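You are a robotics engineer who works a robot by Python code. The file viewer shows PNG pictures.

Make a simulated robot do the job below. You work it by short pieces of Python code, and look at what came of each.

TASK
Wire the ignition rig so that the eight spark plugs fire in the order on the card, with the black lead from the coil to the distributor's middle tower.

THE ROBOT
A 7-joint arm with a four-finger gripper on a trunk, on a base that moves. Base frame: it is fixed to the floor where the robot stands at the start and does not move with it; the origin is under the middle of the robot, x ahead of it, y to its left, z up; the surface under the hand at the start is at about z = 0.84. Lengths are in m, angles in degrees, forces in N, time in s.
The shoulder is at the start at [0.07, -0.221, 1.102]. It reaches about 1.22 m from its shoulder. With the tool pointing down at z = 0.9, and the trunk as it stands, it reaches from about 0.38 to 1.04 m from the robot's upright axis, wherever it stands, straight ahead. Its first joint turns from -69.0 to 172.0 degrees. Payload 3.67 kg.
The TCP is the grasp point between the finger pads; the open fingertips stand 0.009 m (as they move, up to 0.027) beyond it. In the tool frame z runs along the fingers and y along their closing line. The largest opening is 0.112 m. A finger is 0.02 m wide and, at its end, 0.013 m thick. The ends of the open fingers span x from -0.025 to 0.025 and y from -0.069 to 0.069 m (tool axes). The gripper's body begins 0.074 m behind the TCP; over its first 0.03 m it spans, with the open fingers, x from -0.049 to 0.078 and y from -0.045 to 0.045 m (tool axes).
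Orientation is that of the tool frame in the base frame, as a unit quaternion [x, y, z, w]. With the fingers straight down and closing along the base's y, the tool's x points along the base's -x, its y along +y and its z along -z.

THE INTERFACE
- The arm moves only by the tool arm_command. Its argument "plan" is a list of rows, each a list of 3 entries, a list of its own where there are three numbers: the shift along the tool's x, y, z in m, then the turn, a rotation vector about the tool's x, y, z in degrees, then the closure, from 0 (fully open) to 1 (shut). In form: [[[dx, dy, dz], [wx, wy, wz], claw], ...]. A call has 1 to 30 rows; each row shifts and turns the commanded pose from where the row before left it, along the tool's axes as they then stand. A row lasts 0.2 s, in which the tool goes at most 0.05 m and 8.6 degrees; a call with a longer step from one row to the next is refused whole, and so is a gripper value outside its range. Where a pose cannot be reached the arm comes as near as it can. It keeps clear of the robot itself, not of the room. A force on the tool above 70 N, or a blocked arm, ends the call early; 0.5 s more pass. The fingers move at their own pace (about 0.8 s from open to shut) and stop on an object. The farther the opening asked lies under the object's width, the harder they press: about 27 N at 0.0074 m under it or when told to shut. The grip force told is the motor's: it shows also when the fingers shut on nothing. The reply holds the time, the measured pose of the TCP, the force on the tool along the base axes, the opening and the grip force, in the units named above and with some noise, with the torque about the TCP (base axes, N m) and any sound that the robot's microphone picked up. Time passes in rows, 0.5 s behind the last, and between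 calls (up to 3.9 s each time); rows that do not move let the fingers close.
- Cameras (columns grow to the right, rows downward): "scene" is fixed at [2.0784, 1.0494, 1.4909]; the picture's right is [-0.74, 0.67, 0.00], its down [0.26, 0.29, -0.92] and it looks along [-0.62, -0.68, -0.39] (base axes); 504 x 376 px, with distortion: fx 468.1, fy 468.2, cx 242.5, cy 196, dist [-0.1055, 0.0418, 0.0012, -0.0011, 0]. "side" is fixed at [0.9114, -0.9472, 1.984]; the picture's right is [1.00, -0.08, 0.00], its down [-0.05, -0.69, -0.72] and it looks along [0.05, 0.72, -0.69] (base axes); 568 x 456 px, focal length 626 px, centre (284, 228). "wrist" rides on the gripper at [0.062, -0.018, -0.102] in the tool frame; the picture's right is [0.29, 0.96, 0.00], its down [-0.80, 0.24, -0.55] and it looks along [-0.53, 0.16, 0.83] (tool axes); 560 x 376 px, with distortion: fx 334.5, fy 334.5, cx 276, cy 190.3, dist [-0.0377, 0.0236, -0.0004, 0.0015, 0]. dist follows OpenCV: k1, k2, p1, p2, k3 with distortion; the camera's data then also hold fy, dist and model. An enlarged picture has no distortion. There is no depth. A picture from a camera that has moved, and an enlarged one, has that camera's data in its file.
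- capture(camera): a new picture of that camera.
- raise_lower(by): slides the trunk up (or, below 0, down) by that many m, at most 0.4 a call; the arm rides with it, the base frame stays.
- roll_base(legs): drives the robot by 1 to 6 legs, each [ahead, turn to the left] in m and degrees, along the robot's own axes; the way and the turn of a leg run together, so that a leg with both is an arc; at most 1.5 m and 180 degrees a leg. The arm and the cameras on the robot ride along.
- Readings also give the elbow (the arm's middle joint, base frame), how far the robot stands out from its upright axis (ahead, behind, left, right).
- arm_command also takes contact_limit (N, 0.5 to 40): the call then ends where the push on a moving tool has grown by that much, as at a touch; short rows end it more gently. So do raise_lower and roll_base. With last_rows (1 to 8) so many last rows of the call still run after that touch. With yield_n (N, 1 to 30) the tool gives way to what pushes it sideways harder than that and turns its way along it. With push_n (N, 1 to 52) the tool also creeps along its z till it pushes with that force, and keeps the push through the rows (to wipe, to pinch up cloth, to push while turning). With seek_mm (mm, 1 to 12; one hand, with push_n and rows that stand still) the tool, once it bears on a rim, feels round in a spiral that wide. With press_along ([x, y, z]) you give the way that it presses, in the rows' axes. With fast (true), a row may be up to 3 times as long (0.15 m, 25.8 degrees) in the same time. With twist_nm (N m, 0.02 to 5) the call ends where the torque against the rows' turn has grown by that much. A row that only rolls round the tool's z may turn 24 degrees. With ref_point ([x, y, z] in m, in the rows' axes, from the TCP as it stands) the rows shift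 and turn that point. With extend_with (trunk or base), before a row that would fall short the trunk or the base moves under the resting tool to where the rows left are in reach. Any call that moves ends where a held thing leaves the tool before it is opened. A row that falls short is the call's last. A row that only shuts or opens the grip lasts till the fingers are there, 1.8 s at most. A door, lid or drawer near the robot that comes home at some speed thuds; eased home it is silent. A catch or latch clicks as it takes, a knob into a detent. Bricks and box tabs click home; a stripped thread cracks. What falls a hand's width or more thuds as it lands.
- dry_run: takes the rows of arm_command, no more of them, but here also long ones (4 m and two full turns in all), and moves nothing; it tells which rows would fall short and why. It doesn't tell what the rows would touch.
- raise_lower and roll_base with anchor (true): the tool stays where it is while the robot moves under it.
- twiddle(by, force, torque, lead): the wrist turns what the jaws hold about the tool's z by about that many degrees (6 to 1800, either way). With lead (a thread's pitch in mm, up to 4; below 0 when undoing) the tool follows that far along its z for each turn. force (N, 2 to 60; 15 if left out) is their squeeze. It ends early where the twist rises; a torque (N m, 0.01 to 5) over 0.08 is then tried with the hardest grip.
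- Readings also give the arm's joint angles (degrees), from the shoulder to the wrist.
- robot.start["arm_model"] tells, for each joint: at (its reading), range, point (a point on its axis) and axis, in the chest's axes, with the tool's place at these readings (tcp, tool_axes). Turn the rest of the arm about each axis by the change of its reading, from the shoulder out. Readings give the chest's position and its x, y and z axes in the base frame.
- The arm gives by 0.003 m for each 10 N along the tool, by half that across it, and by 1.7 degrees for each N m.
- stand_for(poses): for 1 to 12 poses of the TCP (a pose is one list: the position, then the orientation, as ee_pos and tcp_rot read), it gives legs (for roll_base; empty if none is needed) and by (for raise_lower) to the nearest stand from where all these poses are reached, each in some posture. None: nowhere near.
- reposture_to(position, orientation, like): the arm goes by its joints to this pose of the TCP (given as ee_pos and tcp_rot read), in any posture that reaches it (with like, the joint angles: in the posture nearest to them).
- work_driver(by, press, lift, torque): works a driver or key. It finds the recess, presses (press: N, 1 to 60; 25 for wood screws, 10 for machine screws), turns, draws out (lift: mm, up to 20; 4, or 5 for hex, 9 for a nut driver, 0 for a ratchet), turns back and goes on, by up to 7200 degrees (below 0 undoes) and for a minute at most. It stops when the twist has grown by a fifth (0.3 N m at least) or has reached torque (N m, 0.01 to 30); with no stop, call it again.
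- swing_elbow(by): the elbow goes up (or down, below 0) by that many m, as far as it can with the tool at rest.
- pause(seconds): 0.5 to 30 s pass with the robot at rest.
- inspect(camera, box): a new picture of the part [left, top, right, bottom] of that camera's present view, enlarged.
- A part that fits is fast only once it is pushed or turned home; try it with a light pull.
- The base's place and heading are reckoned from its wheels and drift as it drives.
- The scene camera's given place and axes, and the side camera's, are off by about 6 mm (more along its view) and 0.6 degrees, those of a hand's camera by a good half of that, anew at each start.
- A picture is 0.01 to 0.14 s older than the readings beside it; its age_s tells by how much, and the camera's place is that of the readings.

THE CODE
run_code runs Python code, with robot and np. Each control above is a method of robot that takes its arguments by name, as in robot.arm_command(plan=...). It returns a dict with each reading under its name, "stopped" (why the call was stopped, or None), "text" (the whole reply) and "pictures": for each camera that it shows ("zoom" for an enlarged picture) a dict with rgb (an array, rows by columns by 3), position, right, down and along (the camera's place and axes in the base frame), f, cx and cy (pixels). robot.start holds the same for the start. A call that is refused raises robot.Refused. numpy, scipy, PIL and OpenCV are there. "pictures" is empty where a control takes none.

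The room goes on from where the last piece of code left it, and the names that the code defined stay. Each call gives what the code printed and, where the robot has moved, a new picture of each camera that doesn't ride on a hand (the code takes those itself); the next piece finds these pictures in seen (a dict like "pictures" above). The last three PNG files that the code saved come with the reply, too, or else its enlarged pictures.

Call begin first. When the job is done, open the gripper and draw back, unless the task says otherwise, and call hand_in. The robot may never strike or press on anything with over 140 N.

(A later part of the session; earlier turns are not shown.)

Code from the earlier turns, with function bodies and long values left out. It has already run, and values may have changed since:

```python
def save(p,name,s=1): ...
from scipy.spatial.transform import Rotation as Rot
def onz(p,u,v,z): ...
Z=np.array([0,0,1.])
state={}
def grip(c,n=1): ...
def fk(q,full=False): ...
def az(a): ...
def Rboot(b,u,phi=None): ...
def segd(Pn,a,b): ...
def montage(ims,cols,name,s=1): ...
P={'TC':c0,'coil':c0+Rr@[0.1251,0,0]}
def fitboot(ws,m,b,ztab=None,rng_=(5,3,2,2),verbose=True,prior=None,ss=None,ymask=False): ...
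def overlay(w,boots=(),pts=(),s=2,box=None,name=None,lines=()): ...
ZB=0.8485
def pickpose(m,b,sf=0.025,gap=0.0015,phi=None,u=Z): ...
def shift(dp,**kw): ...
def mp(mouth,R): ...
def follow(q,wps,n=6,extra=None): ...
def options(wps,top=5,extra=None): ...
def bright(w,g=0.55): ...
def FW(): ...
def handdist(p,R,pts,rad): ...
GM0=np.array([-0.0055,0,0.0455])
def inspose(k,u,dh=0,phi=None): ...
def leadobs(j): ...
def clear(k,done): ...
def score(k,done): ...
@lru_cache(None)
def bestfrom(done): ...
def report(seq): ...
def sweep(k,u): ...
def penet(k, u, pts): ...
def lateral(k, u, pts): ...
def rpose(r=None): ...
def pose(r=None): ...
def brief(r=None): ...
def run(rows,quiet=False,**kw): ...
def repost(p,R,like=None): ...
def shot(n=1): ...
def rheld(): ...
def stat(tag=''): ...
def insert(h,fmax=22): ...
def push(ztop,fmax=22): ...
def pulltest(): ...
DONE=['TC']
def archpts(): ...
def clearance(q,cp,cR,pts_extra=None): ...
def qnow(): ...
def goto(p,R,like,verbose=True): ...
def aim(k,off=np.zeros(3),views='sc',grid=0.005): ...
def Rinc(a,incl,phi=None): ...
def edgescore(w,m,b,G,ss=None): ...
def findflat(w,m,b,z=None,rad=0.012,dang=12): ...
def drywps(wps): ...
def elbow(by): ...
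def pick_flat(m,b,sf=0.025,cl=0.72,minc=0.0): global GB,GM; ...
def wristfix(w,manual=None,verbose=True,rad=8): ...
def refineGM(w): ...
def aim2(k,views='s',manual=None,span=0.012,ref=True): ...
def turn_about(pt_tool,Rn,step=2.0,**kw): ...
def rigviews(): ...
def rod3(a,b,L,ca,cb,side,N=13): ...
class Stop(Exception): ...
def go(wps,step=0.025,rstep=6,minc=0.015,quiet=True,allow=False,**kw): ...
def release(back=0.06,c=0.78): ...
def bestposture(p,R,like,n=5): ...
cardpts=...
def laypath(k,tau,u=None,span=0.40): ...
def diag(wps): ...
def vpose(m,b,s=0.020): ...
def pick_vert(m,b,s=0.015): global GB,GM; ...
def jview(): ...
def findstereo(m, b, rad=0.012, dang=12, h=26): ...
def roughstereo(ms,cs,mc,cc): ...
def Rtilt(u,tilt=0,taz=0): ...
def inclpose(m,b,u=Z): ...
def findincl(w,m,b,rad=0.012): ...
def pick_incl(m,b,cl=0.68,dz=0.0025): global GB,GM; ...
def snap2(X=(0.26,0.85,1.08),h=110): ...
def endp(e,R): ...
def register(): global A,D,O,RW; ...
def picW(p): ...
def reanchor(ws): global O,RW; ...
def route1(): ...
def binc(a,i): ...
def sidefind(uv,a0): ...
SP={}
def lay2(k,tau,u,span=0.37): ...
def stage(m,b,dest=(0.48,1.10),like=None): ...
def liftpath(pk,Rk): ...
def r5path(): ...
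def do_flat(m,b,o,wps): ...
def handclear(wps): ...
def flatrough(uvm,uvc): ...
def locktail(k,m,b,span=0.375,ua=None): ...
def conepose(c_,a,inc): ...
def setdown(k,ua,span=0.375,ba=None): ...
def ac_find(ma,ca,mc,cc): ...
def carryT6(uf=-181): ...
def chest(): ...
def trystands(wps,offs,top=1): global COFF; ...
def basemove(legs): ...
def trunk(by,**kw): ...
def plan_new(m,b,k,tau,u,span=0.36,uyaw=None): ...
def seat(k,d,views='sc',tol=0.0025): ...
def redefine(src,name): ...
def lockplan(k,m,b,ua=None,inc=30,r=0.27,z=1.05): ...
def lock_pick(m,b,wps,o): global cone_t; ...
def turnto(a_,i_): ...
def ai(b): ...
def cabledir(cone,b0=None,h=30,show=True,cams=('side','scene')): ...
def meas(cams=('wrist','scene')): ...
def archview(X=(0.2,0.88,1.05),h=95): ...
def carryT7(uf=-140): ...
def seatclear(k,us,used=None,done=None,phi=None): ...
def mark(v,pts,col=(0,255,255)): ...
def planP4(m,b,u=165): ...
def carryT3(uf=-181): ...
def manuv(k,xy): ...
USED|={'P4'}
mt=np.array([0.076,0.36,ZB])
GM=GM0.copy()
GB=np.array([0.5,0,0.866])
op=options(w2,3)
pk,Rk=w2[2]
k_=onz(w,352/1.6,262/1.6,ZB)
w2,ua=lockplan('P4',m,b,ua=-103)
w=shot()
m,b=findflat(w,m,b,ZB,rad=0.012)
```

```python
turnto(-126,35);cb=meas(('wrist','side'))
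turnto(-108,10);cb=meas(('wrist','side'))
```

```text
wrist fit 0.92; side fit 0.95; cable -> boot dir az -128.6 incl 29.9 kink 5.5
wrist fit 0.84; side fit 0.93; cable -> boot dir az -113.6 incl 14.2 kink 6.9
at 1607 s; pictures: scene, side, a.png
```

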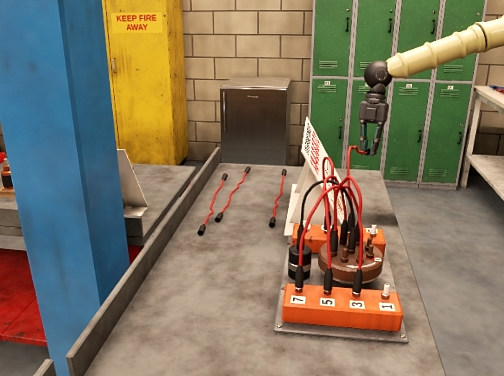

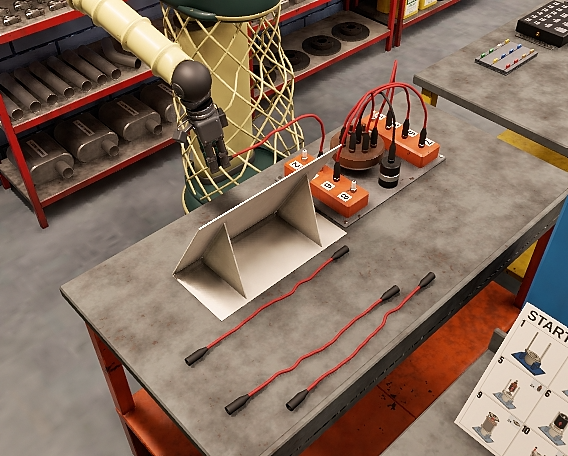

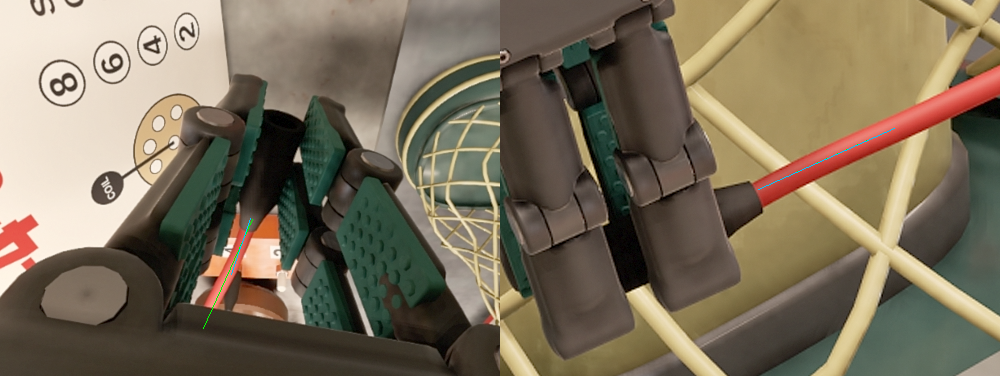

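```python
mg,T=setdown('P4',-105,0.365,-116)
def lookat(X,campos_dir,dist,roll_up=Z):
    # tool pose whose wrist camera looks at X from direction campos_dir, through the gap beside the fingers
    pass
grip(0.45)
p,R=pose();go([(p+az(-116)*0.045+[0,0,-0.03],R)],step=0.012,contact_limit=3);wa=shot()
Rb=Rot.from_rotvec(az(-116)*np.radians(35)).as_matrix()@R;Xc=mg+[0,0,0.015]
pb=Xc+Rb@R.T@(pose()[0]-Xc);print(pb,handdist(pb,Rb,cardpts,0),Rb[:,2])
save(bright(wa,0.8)['rgb'],'a.png')
```

```text
clear 0.049 t 1616.3 p [0.0708 0.3895 0.8805] e [ 0.8 -0.7 -0. ] F [-0.3 -0.4 -0.1] open 0.0185 q [111, 63, 27, 82, -70, -49, -59]  
t 1618.6 p [0.0698 0.3909 0.8678] e [-0.3  0.7  0. ] F [-0.2  1.5  0.2] open 0.0185 q [108, 63, 29, 81, -70, -48, -59]  stopped in row 9: the force on the tool changed by as much as was asked; the commanded pose now lies on the row's line, as far along as the tool got
clear 0.067 t 1623.9 p [0.0705 0.3907 0.9198] e [0.3 0.4 0.8] F [-0.3 -0.2 -0.1] open 0.0287 q [115, 65, 27, 83, -71, -52, -59]  
clear 0.105 t 1625.2 p [0.069  0.3898 0.9992] e [-0.9 -0.4  0.2] F [-0.5  0.   0.3] open 0.0287 q [124, 67, 25, 86, -73, -60, -58]  
clear 0.108 t 1630.6 p [0.0514 0.3502 0.9687] e [ 1.   0.4 -0.3] F [ 0.2 -0.3  0. ] open 0.0615 q [124, 69, 24, 85, -74, -58, -60]  
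[-0.0033  0.3761  0.9502] 0.14850626932847377 [ 0.5148 -0.2507 -0.8198]
at 1631 s; pictures: scene, side, a.png
```

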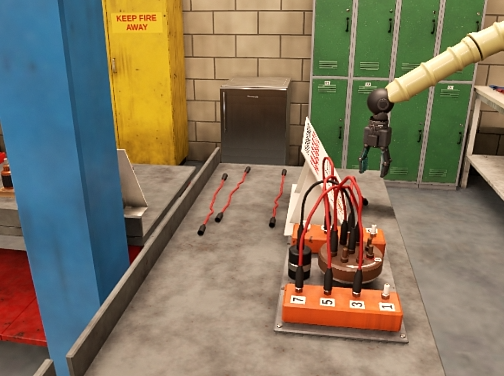

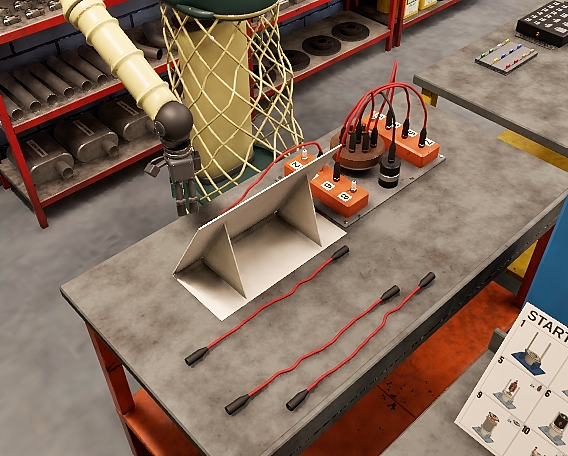

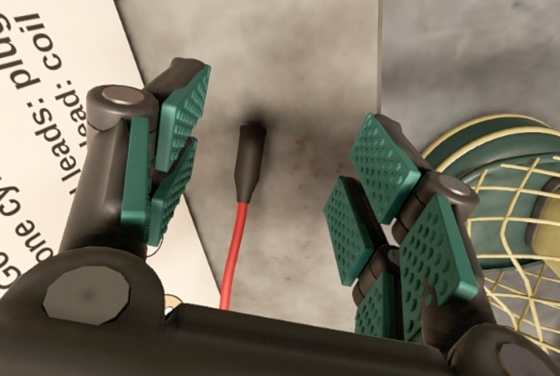

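```python
go([(pb,Rb)],step=0.012,rstep=3,contact_limit=3);wb=shot()
mA=onz(wa,253,128,0.848);best=(-9,)
o=np.arange(-0.008,0.0081,0.001);G=np.array(np.meshgrid(o,o,np.arange(-0.003,0.0031,0.0015))).reshape(3,-1).T
for a_ in range(-130,-99,4):
    for i_ in range(20,55,4):
        bb=binc(a_,i_);sc=edgescore(wa,mA,bb,G)+edgescore(wb,mA,bb,G)
        if sc.max()>best[0]: best=(sc.max(),mA+G[sc.argmax()],bb)
m,b=fitboot([wa,wb],best[1],best[2],rng_=(2.5,2),verbose=False);print(best[0],m,ai(b))
montage([overlay(bright(wa,0.8),[(m,b)],s=2,box=[150,60,400,260]),overlay(bright(wb,0.8),[(m,b)],s=2,box=[150,60,400,260])],2,'a.png')
```

```text
clear 0.139 t 1634.8 p [-0.0037  0.3762  0.9492] e [-0.3  0.1 -0.8] F [-0.1 -1.1  0.2] open 0.0615 q [141, 99, 18, 109, -136, -49, -32]  
0.8050896527236637 [0.0704 0.3779 0.8458] (np.float64(-108.93461279112383), np.float64(35.707802467932694))
at 1635 s; pictures: scene, side, a.png
```

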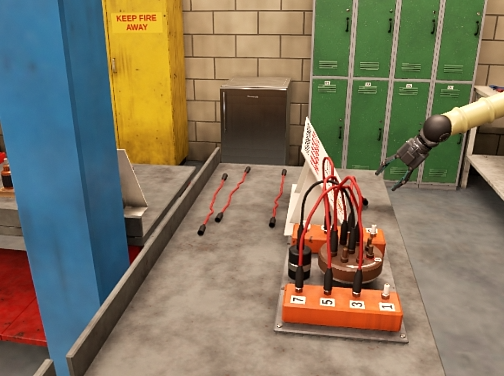

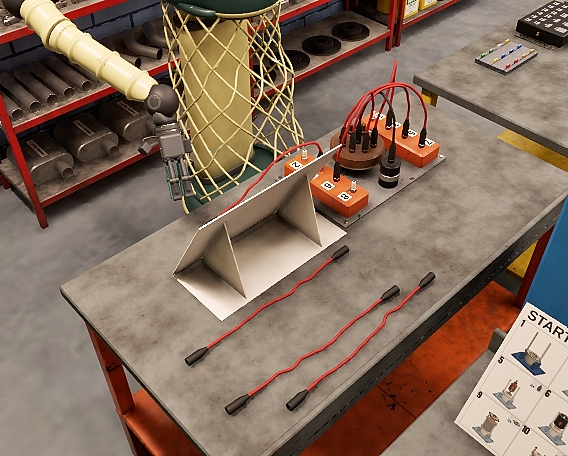

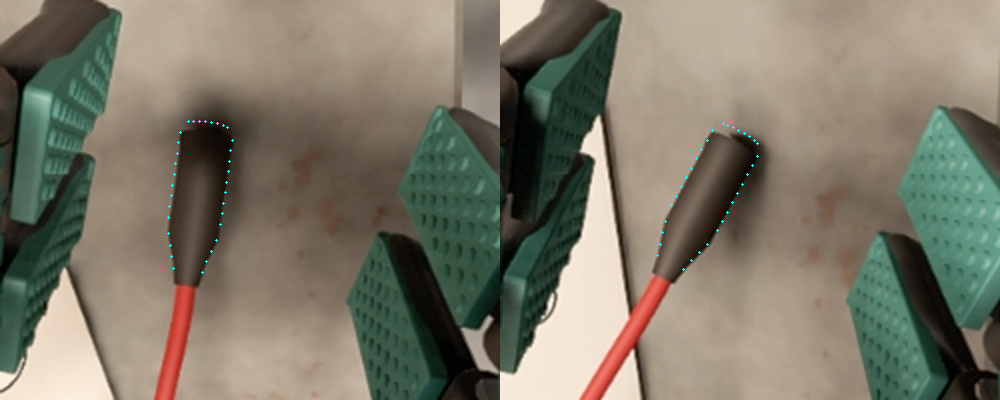

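```python
m=m-0.002*b;m[2]=0.845;GM=GM0.copy();GB=np.array([0.5,0,0.866])
pk,Rk=inclpose(m+[0,0,0.0025],b)
def carryT3(uf=-181):
    return [mp([0.065,0.42,0.95],Rinc(-110,48)),mp([0.04,0.52,1.05],Rtilt(-125,22,-125)),mp([0.01,0.64,1.10],Rtilt(-155,20,-155)),mp([0.01,0.77,1.11],Rtilt(-185,20,-195)),
      mp([0.06,0.88,1.11],Rtilt(-205,22,-235)),mp([0.125,0.93,1.10],Rtilt(-200,18,-260)),mp([0.155,0.925,1.04],Rtilt(-190,5,-270)),mp(P['T3']+Z*0.03,Rtilt(uf)),inspose('T3',uf)]
w3=[(pk-0.06*Rk[:,2]+[0,-0.02,0.06],Rk),(pk-0.06*Rk[:,2],Rk),(pk,Rk)]+carryT3()
go([(pose()[0]+[0.03,-0.01,0.05],Rot.from_rotvec(az(-116)*np.radians(-35)).as_matrix()@pose()[1])],step=0.012,rstep=3,contact_limit=3)
f=follow(qnow(),w3);print(f[:2]);print(np.array(f[2]).astype(int));print(drywps(w3))
```

```text
clear 0.144 t 1638.4 p [0.0268 0.3672 1.0002] e [0.1 0.9 0.2] F [0.5 0.5 0.2] open 0.0615 q [132, 73, 20, 90, -78, -62, -58]  
(np.float64(0.05157892886266505), np.float64(15.92238650341747))
[[ 124   53   18   89  -86  -64  -46]
 [ 117   51   19   88  -87  -60  -42]
 [ 111   51   20   84  -88  -56  -43]
 [ 126   60   21   92  -82  -61  -49]
 [ 143   73   22  105  -76  -64  -36]
 [ 150   70   21  121  -83  -62   14]
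 [ 143   54   27  128  -84  -53   64]
 [ 135   41   35  125  -87  -45   97]
 [ 131   34   36  122 -104  -39  110]
 [ 125   27   34  119 -118  -42  112]
 [ 120   25   31  114 -123  -39  105]
 [ 115   25   32  112 -129  -39  109]]
dry: 14 every row is in reach
True
at 1638 s; pictures: scene, side
```

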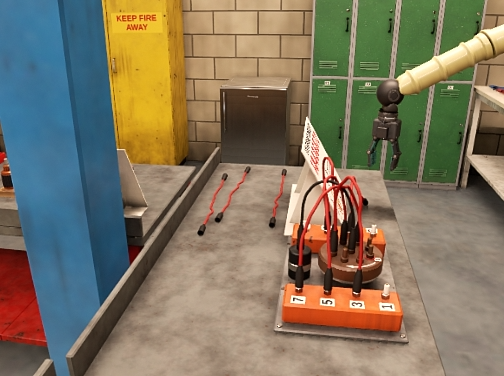

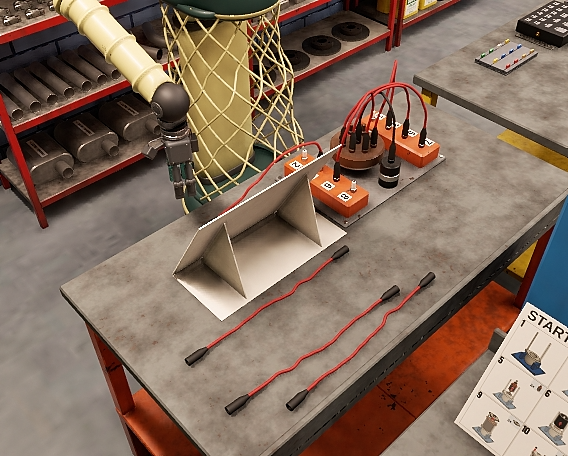

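```python
grip(0.68);go(w3[:1],step=0.012,rstep=3,contact_limit=3)
w=pick_incl(m,b)
```

```text
clear 0.1 t 1642.9 p [0.0828 0.3956 1.0038] e [-0.5 -0.2 -0.8] F [-0.4 -0.3  0.3] open 0.0357 q [123, 54, 19, 89, -87, -65, -46]  
clear 0.079 t 1644.1 p [0.0826 0.4159 0.9556] e [-0.6  0.1 -1. ] F [ 0.6  0.4 -0.4] open 0.0357 q [118, 52, 20, 88, -88, -62, -43]  
incl boot [0.0715 0.3802 0.8475] az -109.6 score 0.45
clear 0.063 t 1646.6 p [0.0795 0.4038 0.9188] e [-0.1  0.8  0.7] F [0.3 0.3 0.4] open 0.0357 q [114, 52, 20, 86, -88, -59, -43]  
incl boot [0.0721 0.3804 0.8475] az -109.6 score 0.42
clear 0.055 t 1648.4 p [0.0768 0.3963 0.8986] e [-0.8 -0.1 -0.3] F [-0.4 -0.2 -0.3] open 0.0357 q [111, 52, 21, 84, -88, -57, -43]  
incl boot [0.0718 0.3808 0.8475] az -109.8 score 0.42
clear 0.053 t 1649.7 p [0.0775 0.3932 0.8905] e [ 1.  -0.6  0.4] F [-0.1 -0.4  0.4] open 0.0357 q [110, 52, 21, 84, -88, -57, -43]  
incl boot [0.0716 0.3806 0.8475] az -109.8 score 0.39
GM [-0.0047  0.      0.0446] GB [0.5001 0.     0.866 ] open 0.0183
in-hand shift along, side mm 0.4 -0.8 score 0.74
at 1653 s; pictures: scene, side, a.png
```

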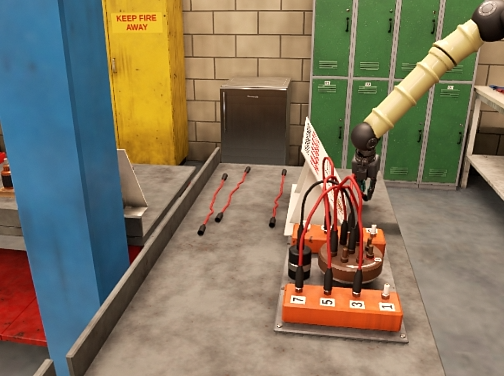

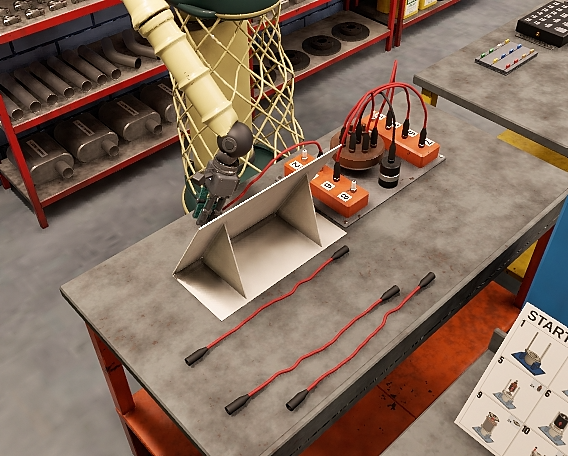

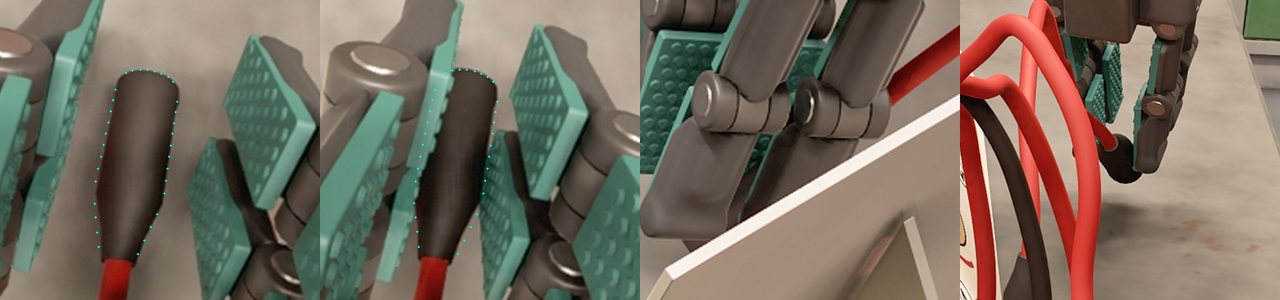

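```python
cw=carryT3();ims=[]
go(cw[:3],step=0.012,rstep=3,contact_limit=4);ims.append(snap2((0.08,0.72,1.08),110))
go(cw[3:5],step=0.01,rstep=3,contact_limit=4);ims.append(snap2((0.12,0.83,1.08),100))
save(np.vstack(ims),'a.png')
```

```text
clear 0.237 t 1669.1 p [-0.0008  0.6363  1.1426] e [ 0.4  1.2 -0.4] F [-0.3  0.3 -0.9] open 0.0183 q [148, 71, 23, 121, -84, -63, 14]  
clear 0.258 t 1680.2 p [0.0439 0.8797 1.1526] e [-0.4  1.4  0.5] F [-0.   0.9 -0.7] open 0.0183 q [134, 43, 37, 125, -88, -47, 97]
at 1680 s; pictures: scene, side, a.png
```

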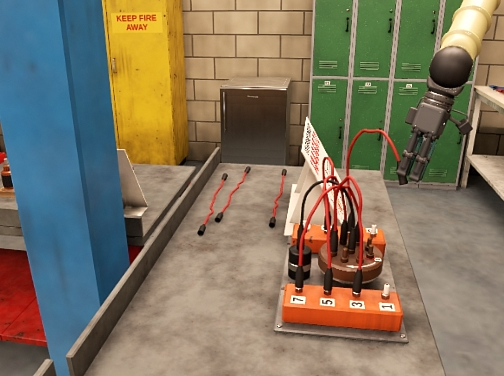

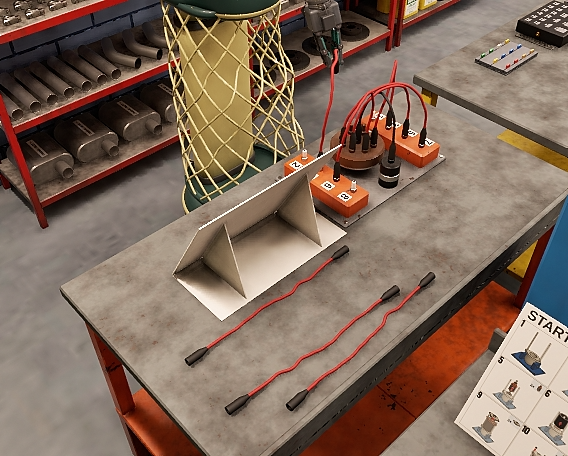

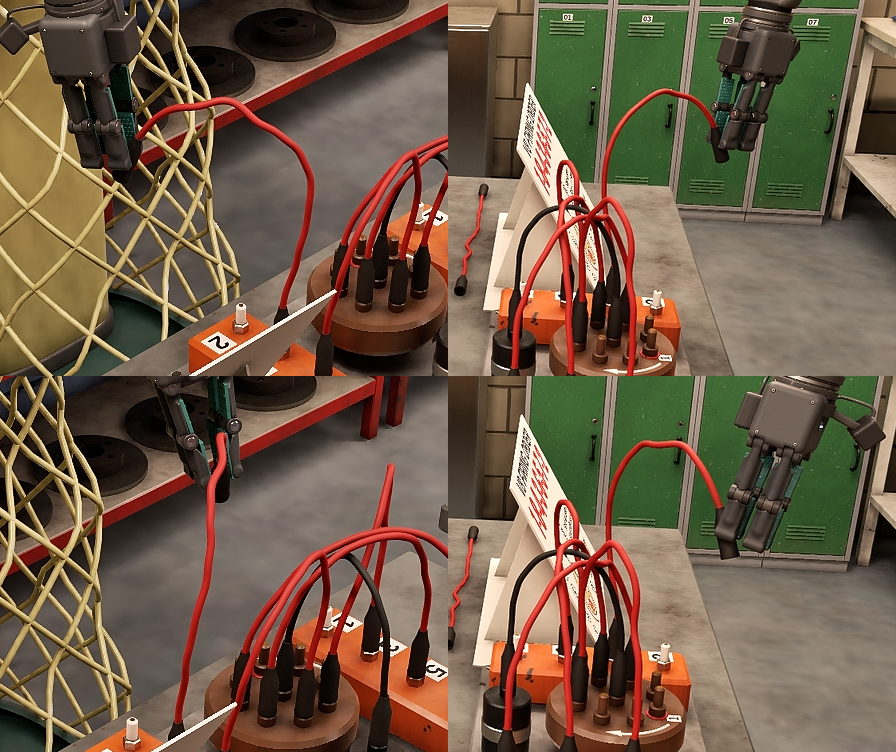

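```python
ims=[]
go(cw[5:7],step=0.008,rstep=3,contact_limit=3);ims.append(snap2((0.16,0.87,1.06),85))
go(cw[7:8],step=0.005,rstep=2,contact_limit=3);ims.append(snap2((0.16,0.87,1.06),85))
save(np.vstack(ims),'b.png')
d=aim2('T3','sc',span=0.010);print(d)
```

```text
clear 0.154 t 1686.9 p [0.1292 0.9271 1.0758] e [ 0.2  0.5 -0.6] F [ 1.1 -0.6  0.5] open 0.0183 q [123, 30, 36, 119, -119, -44, 110]  
clear 0.107 t 1689.7 p [0.158  0.9221 1.0244] e [-0.5  1.1 -0.8] F [ 0.4 -0.2 -1. ] open 0.0183 q [118, 28, 34, 114, -123, -41, 103]  
wrist fix mm [3.7 0.2 1.6] {'T2': [-0.3, -0.1], 'T3': [0.5, 0.1]}
in-hand shift along, side mm 0.2 -1.0 score 1.13
wrist-only mm [ 3.6 -0.5 31.2] | joint [ 5.1  1.4 28.2] adj [ 3.   1.5 -1.5] score 0.51
[0.0051 0.0014 0.0282]
at 1690 s; pictures: scene, side, b.png, a.png
```

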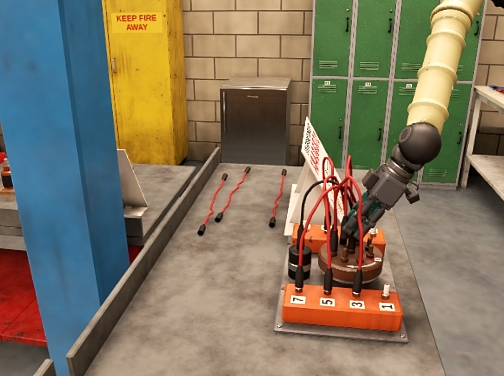

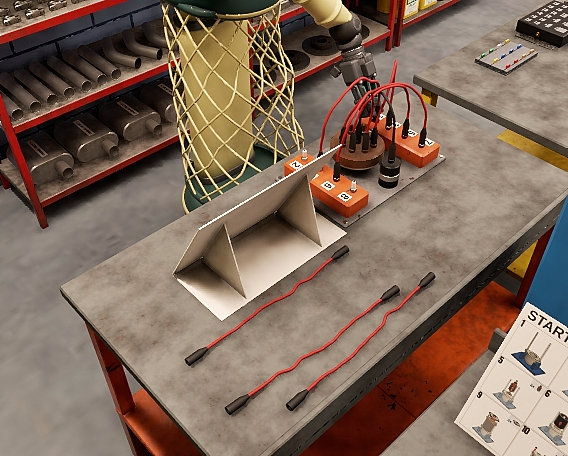

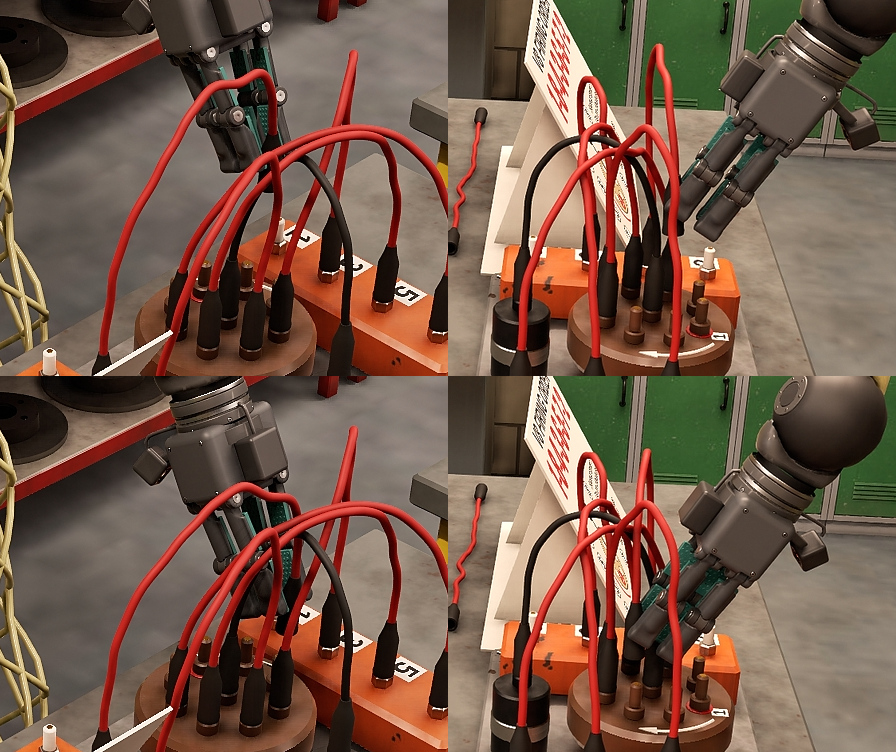

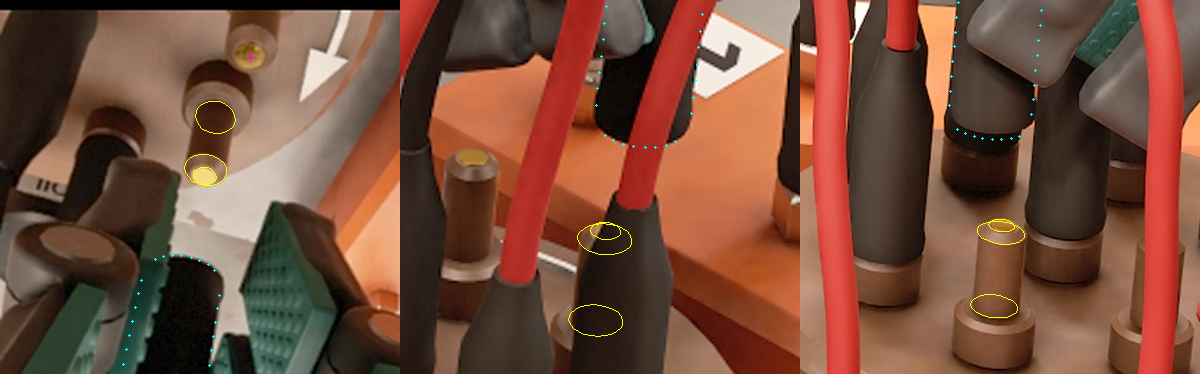

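```python
r=shift([-0.0048,-0.0005,0],step=0.003,contact_limit=3,quiet=True)
r=shift([0,0,0.009-d[2]-0.001],step=0.003,contact_limit=3,quiet=True);print(r['stopped'],FW())
d=aim2('T3','c',span=0.007);print(d)
w=state['aim'][0];save(bright(w,0.7)['rgb'],'b.png')
```

```text
None [ 0.0647  0.7182 -0.6   ]
wrist fix mm [ 1.9 -1.2  2.1] {'T3': [-0.0, 0.0]}
in-hand shift along, side mm 0.2 -0.8 score 1.11
wrist-only mm [-2.8 -2.1 11.6] | joint [ 3.7 -0.4  8.6] adj [7.  1.  1.5] score 0.28
[ 0.0037 -0.0004  0.0086]
at 1693 s; pictures: scene, side, a.png, b.png
```

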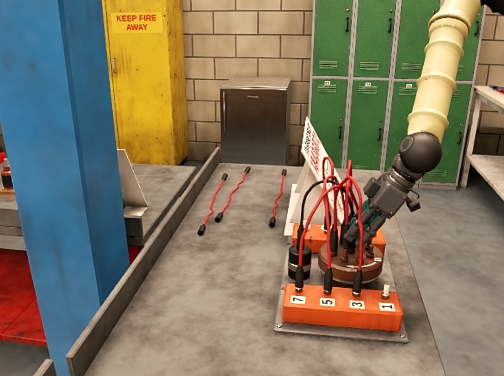

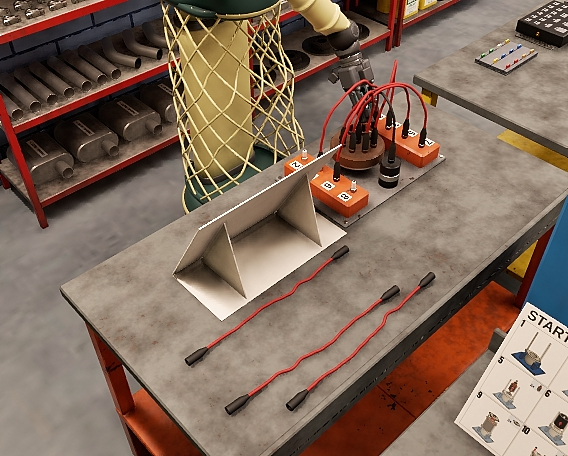

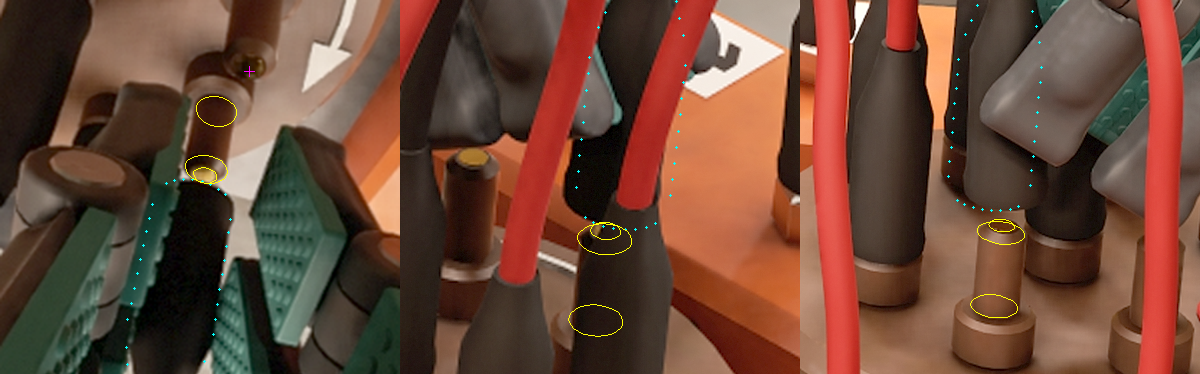

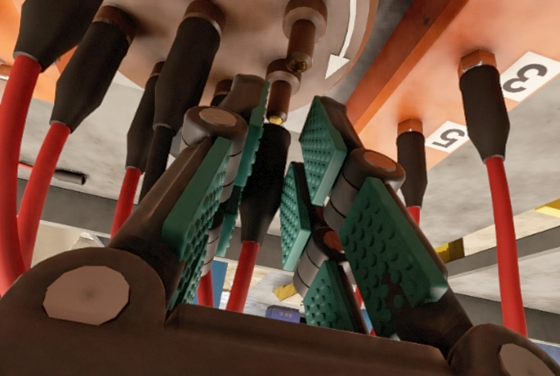

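```python
shift([0,0.0007,0],quiet=True)
ok=insert(0.009)
if ok: print('holds',pulltest())
save(snap2(P['T3']+[0,0,0.02],40),'b.png');save(bright(shot(),0.7)['rgb'],'a.png')
```

```text
entry mouth [0.1813 0.922  0.9563] F [-0.8 -0.  -0.5] open 0.0183  
heard snap
5:-0,1,-0 8:0,-0,0 8:1,-1,2 9:-1,-0,4 12:-0,1,3 14:1,1,4 14:1,1,4 14:0,-0,7 15:-1,1,10 17:-1,-2,11 18:0,-1,14 22:1,-2,9 SNAP
pull [(-0.0, 6.0), (0.1, -2.3), (0.0, -2.8), (0.0, -5.3)]
holds True
at 1708 s; pictures: scene, side, b.png, a.png
```

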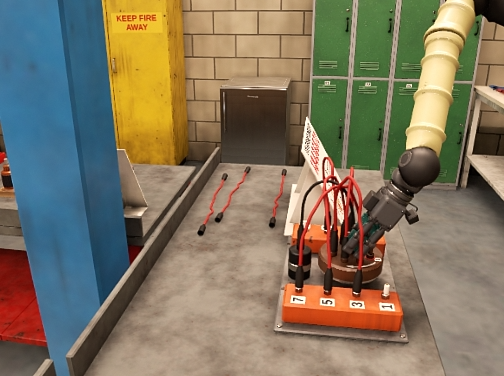

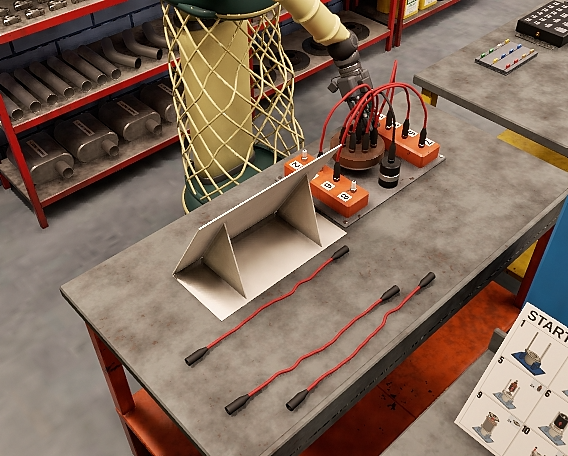

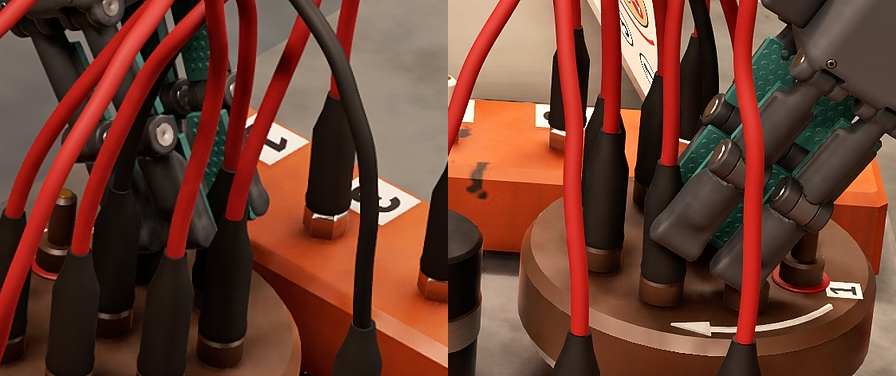

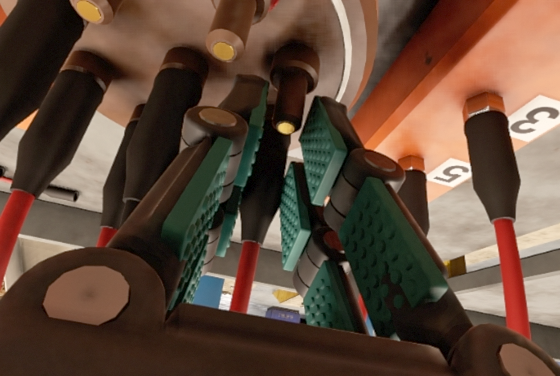

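```python
release(0.075,0.79)
USED|={'T3'};DONE.append('T3')
p,R=pose()
wp=[(p+[-0.04,0.0,0.06],R),(p+[-0.04,0.0,0.24],Rboot(-Z,az(179),15))]
handclear(wp);assert drywps(wp)
go(wp,step=0.012,contact_limit=3)
archview((0.2,0.86,1.05))
```

```text
open mouth [0.1802 0.9223 0.9379] F [-0.1 -0.6  0.8] open 0.0236  
back mouth [0.1416 0.9211 1.0038] F [ 0.5 -0.4 -0.8] open 0.0236  
hand to arches mm [16, 64]
dry: 3 every row is in reach
clear 0.33 t 1723.4 p [0.0764 0.9226 1.2786] e [ 0.1  0.5 -1. ] F [ 0.3  0.8 -0.6] open 0.0236 q [142, 34, 41, 118, -71, -55, 65]
at 1723 s; pictures: scene, side, b.png
```

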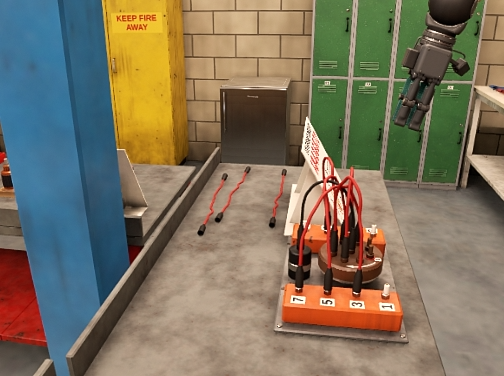

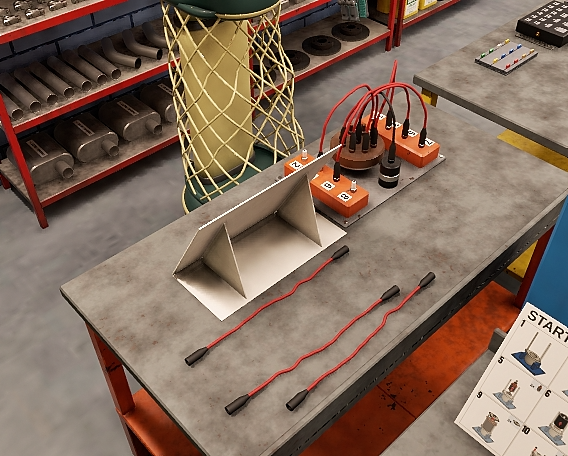

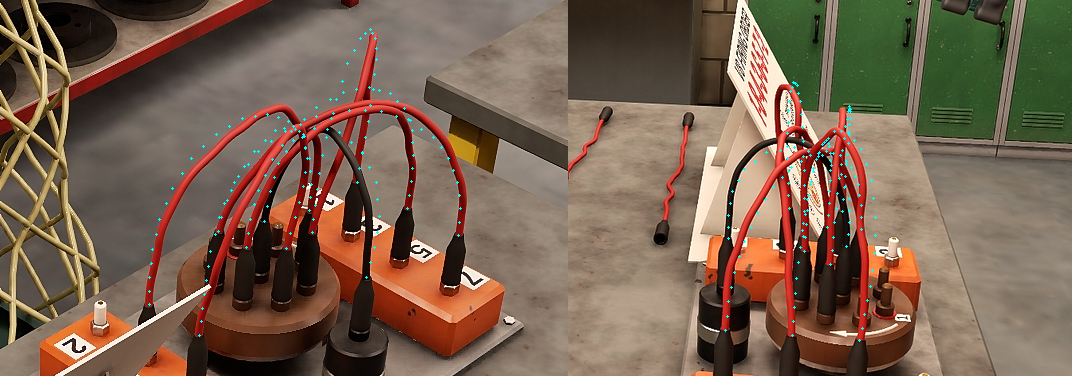

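```python
GM=GM0.copy();GB=np.array([0.5,0,0.866])
print('T2 next');seatclear('T2',range(110,231,10))
print('T8 after T2');seatclear('T8',range(80,211,10),USED|{'T2','P8'},DONE+['T2'])
print('T1 last');seatclear('T1',range(136,181,5),USED|{'T2','P8','T8','P2'},DONE+['T2','T8'])
print('T1 after T2');seatclear('T1',range(160,281,10),USED|{'T2','P8'},DONE+['T2'])
print('T8 last');seatclear('T8',range(180,226,5),USED|{'T2','P8','T1','P1'},DONE+['T2','T1'])
```

```text
T2 next
T2 boots,cones,posts,arches,card
   110 [1.6, 4.2, 9.3, -1.4, 276.8]
   120 [3.6, 6.2, 8.5, 9.1, 272.8]
   130 [7.1, 9.7, 7.6, 12.6, 269.2]
   140 [11.3, 13.8, 6.4, 16.8, 266.2]
   150 [14.8, 17.4, 4.9, 20.3, 263.9]
   160 [17.1, 19.7, 2.6, 18.5, 262.2]
   170 [14.3, 16.9, -0.7, 15.2, 260.9]
   180 [12.8, 15.4, -4.8, 13.2, 256.9]
   190 [12.9, 13.2, -9.8, 12.9, 254.0]
   200 [13.8, 7.0, -11.2, 8.0, 247.1]
   210 [10.6, 2.6, -5.2, 1.7, 238.2]
   220 [6.1, 0.4, 1.1, -1.5, 224.3]
   230 [1.2, -3.0, -0.1, -4.7, 202.4]
T8 after T2
T8 boots,cones,posts,arches,card
   80 [-2.1, -8.6, -2.1, -19.5, 216.9]
   90 [-5.3, -11.8, 3.1, -13.9, 220.3]
   100 [-10.1, -7.8, -3.2, -6.3, 224.2]
   110 [-1.1, 1.4, -9.4, 0.4, 227.7]
   120 [6.8, 9.3, -11.5, 7.0, 225.0]
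   130 [12.6, 15.2, -6.3, 15.8, 221.3]
   140 [13.6, 16.2, -1.9, 19.2, 217.8]
   150 [16.1, 18.6, 1.7, 21.6, 214.7]
   160 [15.8, 18.3, 4.3, 21.3, 212.3]
   170 [12.5, 15.1, 6.0, 18.0, 210.7]
   180 [8.4, 11.0, 7.2, 13.9, 210.0]
   190 [4.6, 7.2, 8.2, 10.1, 207.9]
   200 [2.0, 4.6, 9.0, 7.5, 204.4]
   210 [1.6, 4.2, 10.5, 6.7, 196.1]
T1 last
T1 boots,cones,posts,arches,card
   136 [2.6, 2.9, 70.9, 5.7, 251.9]
   141 [2.3, 4.8, 71.5, 6.6, 250.2]
   146 [1.8, 4.4, 72.8, 6.6, 248.8]
   151 [1.4, 4.1, 75.0, 7.0, 247.5]
   156 [1.7, 4.3, 77.8, 5.9, 246.4]
   161 [1.4, 4.1, 81.3, 5.3, 245.4]
   166 [1.7, 4.3, 85.2, 5.5, 244.7]
   171 [2.2, 4.7, 89.6, 6.0, 244.2]
   176 [2.5, 3.6, 94.4, 6.4, 243.8]
T1 after T2
T1 boots,cones,posts,arches,card
   160 [2.3, 5.0, 8.8, 7.9, 245.6]
   170 [5.2, 7.8, 8.1, 10.8, 244.3]
   180 [9.2, 11.7, 7.0, 14.7, 243.0]
   190 [13.2, 15.7, 5.7, 18.7, 239.7]
   200 [16.3, 18.8, 3.9, 21.8, 235.4]
   210 [15.6, 18.1, 1.1, 20.7, 226.3]
   220 [13.4, 15.9, -2.6, 17.7, 218.3]
   230 [12.6, 14.5, -7.2, 14.2, 204.9]
   240 [5.5, 8.0, -12.5, 5.5, 181.0]
   250 [-2.6, -0.1, -8.3, -0.7, 158.6]
   260 [-9.1, -9.6, -2.1, -7.7, 139.8]
   270 [-4.6, -11.1, 3.1, -15.7, 124.4]
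   280 [-1.6, -6.6, -3.2, -23.4, 112.2]
T8 last
T8 boots,cones,posts,arches,card
   180 [2.6, 2.2, 96.5, 5.1, 210.0]
   185 [2.4, 4.9, 91.7, 6.2, 209.5]
   190 [1.9, 4.5, 87.1, 5.8, 207.9]
   195 [1.5, 4.1, 83.0, 5.3, 206.4]
   200 [1.6, 4.2, 79.3, 5.5, 204.4]
   205 [1.5, 4.1, 76.1, 6.4, 200.7]
   210 [1.6, 4.2, 73.7, 6.7, 196.1]
   215 [2.1, 4.6, 72.0, 6.5, 191.8]
   220 [2.5, 4.2, 71.1, 6.9, 187.6]
   225 [2.6, 1.1, 71.0, 4.0, 183.7]
at 1723 s; pictures: none, as the robot has not moved
```

```python
basemove([[0.25,0]])
mbA=stage(*SP['r4'],dest=(0.48,1.21))
```

```text
None [-0.352  1.075  1.362]
t 1725.9 p [0.3322 0.9209 1.2802] e [0. 0. 0.] F [-0.2  0.3 -0.3] open 0.0236 q [142, 34, 41, 118, -71, -55, 65]  
0.077 22 [114.  29.  50.  51. 124.  83. -81.] -> [ 94.  -1.  46.  66. 116.  52. -34.]
0.077 22 [113.  29.  50.  51. -57. -83. 100.] -> [ 93.  -1.  46.  66. -65. -53. 146.]
joint path clearance 0.151 zmin 1.268 q [114.  29.  50.  51. 124.  83. -81.]
t 1733.1 p [0.6258 0.6862 1.2673] e [-0.4 -0.6 -0.2] F [ 0.   0.  -0.3] open 0.0335 q [113, 29, 51, 51, 123, 83, -80]  
clear 0.118 t 1736.4 p [0.5961 0.6562 0.9265] e [-0.1 -0.5 -0.8] F [-0.4  0.6 -0.2] open 0.0335 q [93, 32, 49, 53, 118, 62, -80]  
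flat boot [0.5846 0.6793 0.8485] az 91.9 score 0.33
clear 0.09 t 1738.9 p [0.5851 0.664  0.8864] e [ 0.  -0.3 -0.9] F [ 0.4 -1.  -1. ] open 0.0335 q [91, 32, 49, 54, 117, 59, -78]  
flat boot [0.585  0.6804 0.8485] az 91.9 score 0.38
t 1741.9 p [0.5873 0.6655 0.8672] e [1.8 0.2 0. ] F [ 0.6 -0.1  1.2] open 0.0335 q [89, 31, 49, 52, 118, 58, -79]  stopped in row 6: the force on the tool changed by as much as was asked; the commanded pose now lies on the row's line, as far along as the tool got
tip z 0.8402
open 0.0185
clear 0.13 t 1752.7 p [0.4787 1.1967 0.8752] e [-1.   1.4 -0.2] F [ 0.2 -0.4 -0.7] open 0.0185 q [92, 0, 50, 66, 111, 55, -32]  
t 1754.4 p [0.4803 1.196  0.8665] e [0.5 0.7 0. ] F [-0.3  1.1  1.9] open 0.0185 q [92, 0, 49, 65, 111, 54, -32]  stopped in row 6: the force on the tool changed by as much as was asked; the commanded pose now lies on the row's line, as far along as the tool got
clear 0.147 t 1757.6 p [0.4802 1.1959 0.9082] e [0.4 0.5 0.6] F [-0.5 -1.5  0.6] open 0.0315 q [95, 1, 51, 68, 112, 56, -32]  
flat boot [0.4785 1.2103 0.8485] az 91.4 score 0.43
clear 0.324 t 1760.8 p [0.4598 1.1947 1.2079] e [-0.  -0.5  0.2] F [ 0.3 -0.5  0.5] open 0.0315 q [115, 7, 60, 79, 121, 71, -31]
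at 1761 s; pictures: scene, side
```

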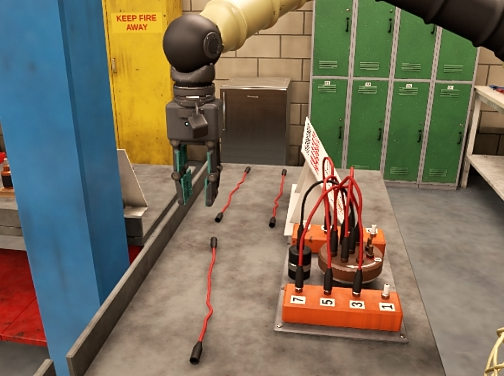

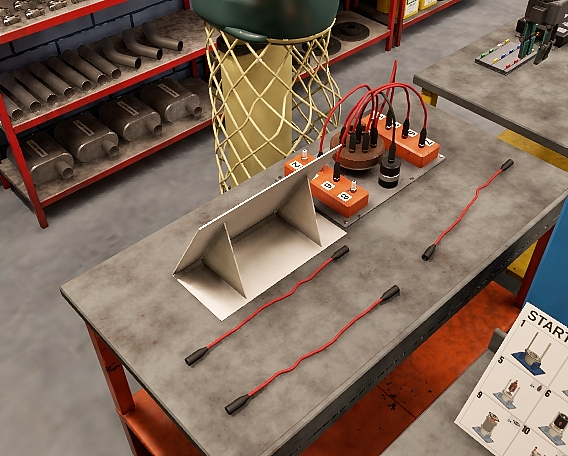

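```python
m,b=flatrough((424,260),(434,246));print(m,b)
GM=GM0.copy();GB=np.array([0.5,0,0.866])
def planP8(m,b,u=-25):
    pk,Rk=pickpose(m,b);a0=ai(b)[0]
    return [(pk+[0,0,0.42],Rk),(pk,Rk),mp([m[0]-0.01,m[1]+0.02,0.94],Rinc(a0,15)),mp([0.49,0.76,1.0],Rinc(a0-5,55)),mp([0.45,0.77,1.0],Rtilt(-80)),mp([0.37,0.75,0.99],Rtilt(-45)),mp([0.32,0.735,0.98],Rtilt(u-3)),mp(P['P8']+Z*0.035,Rtilt(u)),inspose('P8',u)]
for u in (-25,-15):
    w1=planP8(m,b,u);op=options(w1,3)
    print([round(float(handdist(p_,R_,cardpts,0)),3) for p_,R_ in w1])
print(np.array(op[0][3]).astype(int))
cb=cabledir(m-b*0.052-[0,0,0.0025],b)
```

```text
flat boot [0.5456 0.7112 0.846 ] az -80.2 score 0.38
[0.5456 0.7112 0.8485] [ 0.1699 -0.9855  0.    ]
0.02 28 [127.  14.  28.  83. -91. -89. -51.] -> [  94.   53.   57.   91.  -61.  -78. -129.]
0.02 26 [129.  10.  24.  83.  93.  85. 129.] -> [ 97.  52.  54.  91. 121.  76.  51.]
0.02 24 [131.   6.  18.  83. -82. -80. -51.] -> [  99.   51.   50.   91.  -57.  -74. -131.]
[0.278, 0.245, 0.229, 0.166, 0.121, 0.078, 0.045, 0.023, 0.032]
0.032 28 [127.  14.  28.  83. -91. -89. -51.] -> [  94.   51.   57.   91.  -64.  -81. -135.]
0.032 26 [129.  10.  24.  83.  93.  85. 129.] -> [ 96.  50.  54.  91. 118.  79.  44.]
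0.032 24 [131.   6.  18.  83. -82. -80. -51.] -> [  99.   49.   50.   91.  -60.  -77. -137.]
[0.278, 0.245, 0.229, 0.166, 0.121, 0.078, 0.053, 0.032, 0.045]
[[  93    7   24   66 -100  -78  -34]
 [ 105   15   30   78  -94  -73  -39]
 [ 110   37   45   86  -73  -63  -57]
 [  99   51   60   82  -48  -63  -87]
 [  98   51   60   84  -53  -78 -115]
 [  98   50   59   88  -60  -86 -133]
 [  99   53   58   93  -62  -85 -134]
 [  94   51   57   91  -64  -81 -135]]
side fit 0.96; scene fit 1.00; cable -> boot dir az -79.5 incl -3.5 kink 3.6
at 1761 s; pictures: a.png
```

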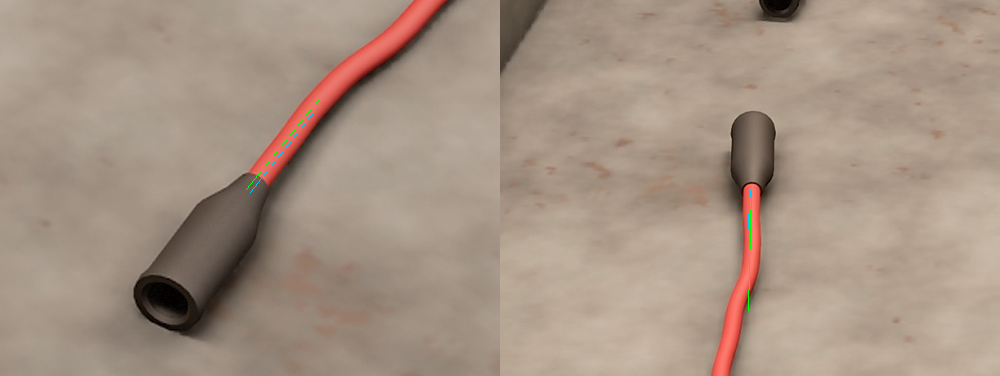

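```python
def foreclear(q):
    cp,cR=chest();p,R,pts,axs=fk(q,True);pts=pts@cR.T+cp;sh,el,wr=pts[1],pts[3],pts[5]
    return round(float(segd(cardpts,el,wr)-0.05),3),round(float(segd(archpts(),el,wr)-0.05),3),el.round(2)
w1=planP8(m,b,-18);op=options(w1,0)
for o in op[:10]: print(round(o[0],3),round(o[1]),o[2].round(0),o[3][-1],foreclear(o[3][0]),foreclear(o[3][-1]))
```

```text
0.029 28 [127.  14.  28.  83. -91. -89. -51.] [  94.   52.   57.   91.  -63.  -80. -133.] (0.189, 0.082, array([0.23, 0.8 , 1.36])) (0.031, 0.121, array([0.06, 0.46, 1.37]))
0.029 26 [129.  10.  24.  83.  93.  85. 129.] [ 96.  51.  54.  91. 119.  78.  46.] (0.195, 0.084, array([0.24, 0.81, 1.37])) (0.034, 0.122, array([0.06, 0.46, 1.38]))
0.029 24 [131.   6.  18.  83. -82. -80. -51.] [  99.   49.   50.   91.  -59.  -77. -135.] (0.216, 0.085, array([0.24, 0.85, 1.38])) (0.045, 0.124, array([0.07, 0.47, 1.4 ]))
0.029 18 [132.  -1.   9.  83. 107.  72. 127.] [102.  47.  44.  91. 125.  74.  43.] (0.244, 0.091, array([0.24, 0.89, 1.38])) (0.044, 0.123, array([0.08, 0.49, 1.42]))
0.029 17 [ 122.   21.   42.   83. -102.  -99.  -52.] [  88.   54.   68.   91.  -68.  -85. -131.] (0.154, 0.065, array([0.23, 0.75, 1.33])) (0.038, 0.124, array([0.04, 0.45, 1.34]))
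0.029 16 [121.  22.  43.  83.  77. 100. 128.] [ 87.  54.  69.  91. 112.  85.  49.] (0.148, 0.066, array([0.22, 0.74, 1.33])) (0.034, 0.121, array([0.04, 0.45, 1.34]))
0.029 10 [133. -10.  -2.  83. 118.  63. 123.] [106.  44.  37.  91. 129.  70.  40.] (0.264, 0.088, array([0.23, 0.95, 1.37])) (0.051, 0.127, array([0.09, 0.5 , 1.45]))
0.029 9 [133. -12.  -4.  83. -59. -61. -58.] [ 107.   44.   36.   91.  -50.  -70. -141.] (0.272, 0.092, array([0.23, 0.97, 1.37])) (0.054, 0.131, array([0.09, 0.5 , 1.45]))
0.025 10 [116.  26.  53.  83.  69. 106. 126.] [ 81.  55.  77.  91. 108.  88.  50.] (0.116, 0.045, array([0.21, 0.71, 1.3 ])) (0.023, 0.115, array([0.03, 0.44, 1.31]))
0.029 5 [132. -16.  -9.  83. 127.  58. 119.] [108.  42.  33.  91. 133.  68.  38.] (0.281, 0.084, array([0.22, 0.99, 1.37])) (0.054, 0.128, array([0.1 , 0.52, 1.46]))
at 1761 s; pictures: none, as the robot has not moved
```

```python
do_flat(m,b,op[3],w1)
f=follow(qnow(),planP8(m,b,-18)[2:]);print(f[:2],foreclear(f[2][-1]))
```

```text
joint path clearance 0.218 zmin 1.179 q [132.  -1.   9.  83. 107.  72. 127.]
t 1765.5 p [0.5404 0.7463 1.2951] e [ 0.8 -0.2 -0.6] F [ 0.4  0.5 -0.7] open 0.0315 q [132, -1, 10, 83, 106, 73, 127]  
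clear 0.124 t 1769.3 p [0.5409 0.746  0.9363] e [ 1.1 -0.5  0.5] F [-0.1  0.5 -0.1] open 0.0315 q [102, -4, 5, 71, 100, 66, 145]  
dry: 11 every row is in reach
flat boot [0.5378 0.7144 0.8485] az -79.4 score 0.40
clear 0.099 t 1771.9 p [0.5312 0.7497 0.895 ] e [-0.  -0.  -0.5] F [ 0.7  0.1 -0.4] open 0.0315 q [99, -4, 5, 70, 98, 65, 147]  
flat boot [0.5386 0.7146 0.8485] az -79.3 score 0.43
clear 0.093 t 1773.3 p [0.5327 0.75   0.8844] e [ 0.6  0.1 -0.2] F [-0.6 -0.4  0.2] open 0.0315 q [98, -4, 5, 69, 98, 64, 147]  
flat boot [0.5382 0.7136 0.8485] az -79.5 score 0.40
t 1776.2 p [0.5308 0.7507 0.8753] e [-0.9  1.8  0. ] F [-0.4  0.8  0.9] open 0.0315 q [96, -4, 5, 68, 98, 65, 147]  stopped in row 6: the force on the tool changed by as much as was asked; the commanded pose now lies on the row's line, as far along as the tool got
flat boot [0.5387 0.7133 0.8493] az -79.4 score 0.37
corner z 0.8413 F 1.7 in tool [-0.0054 -0.0004  0.045 ]
GM [-0.0054  0.      0.045 ] open 0.0181
(np.float64(0.02861237260884316), np.float64(21.978140808359143)) (0.046, 0.128, array([0.08, 0.48, 1.42]))
at 1780 s; pictures: scene, side, a.png
```

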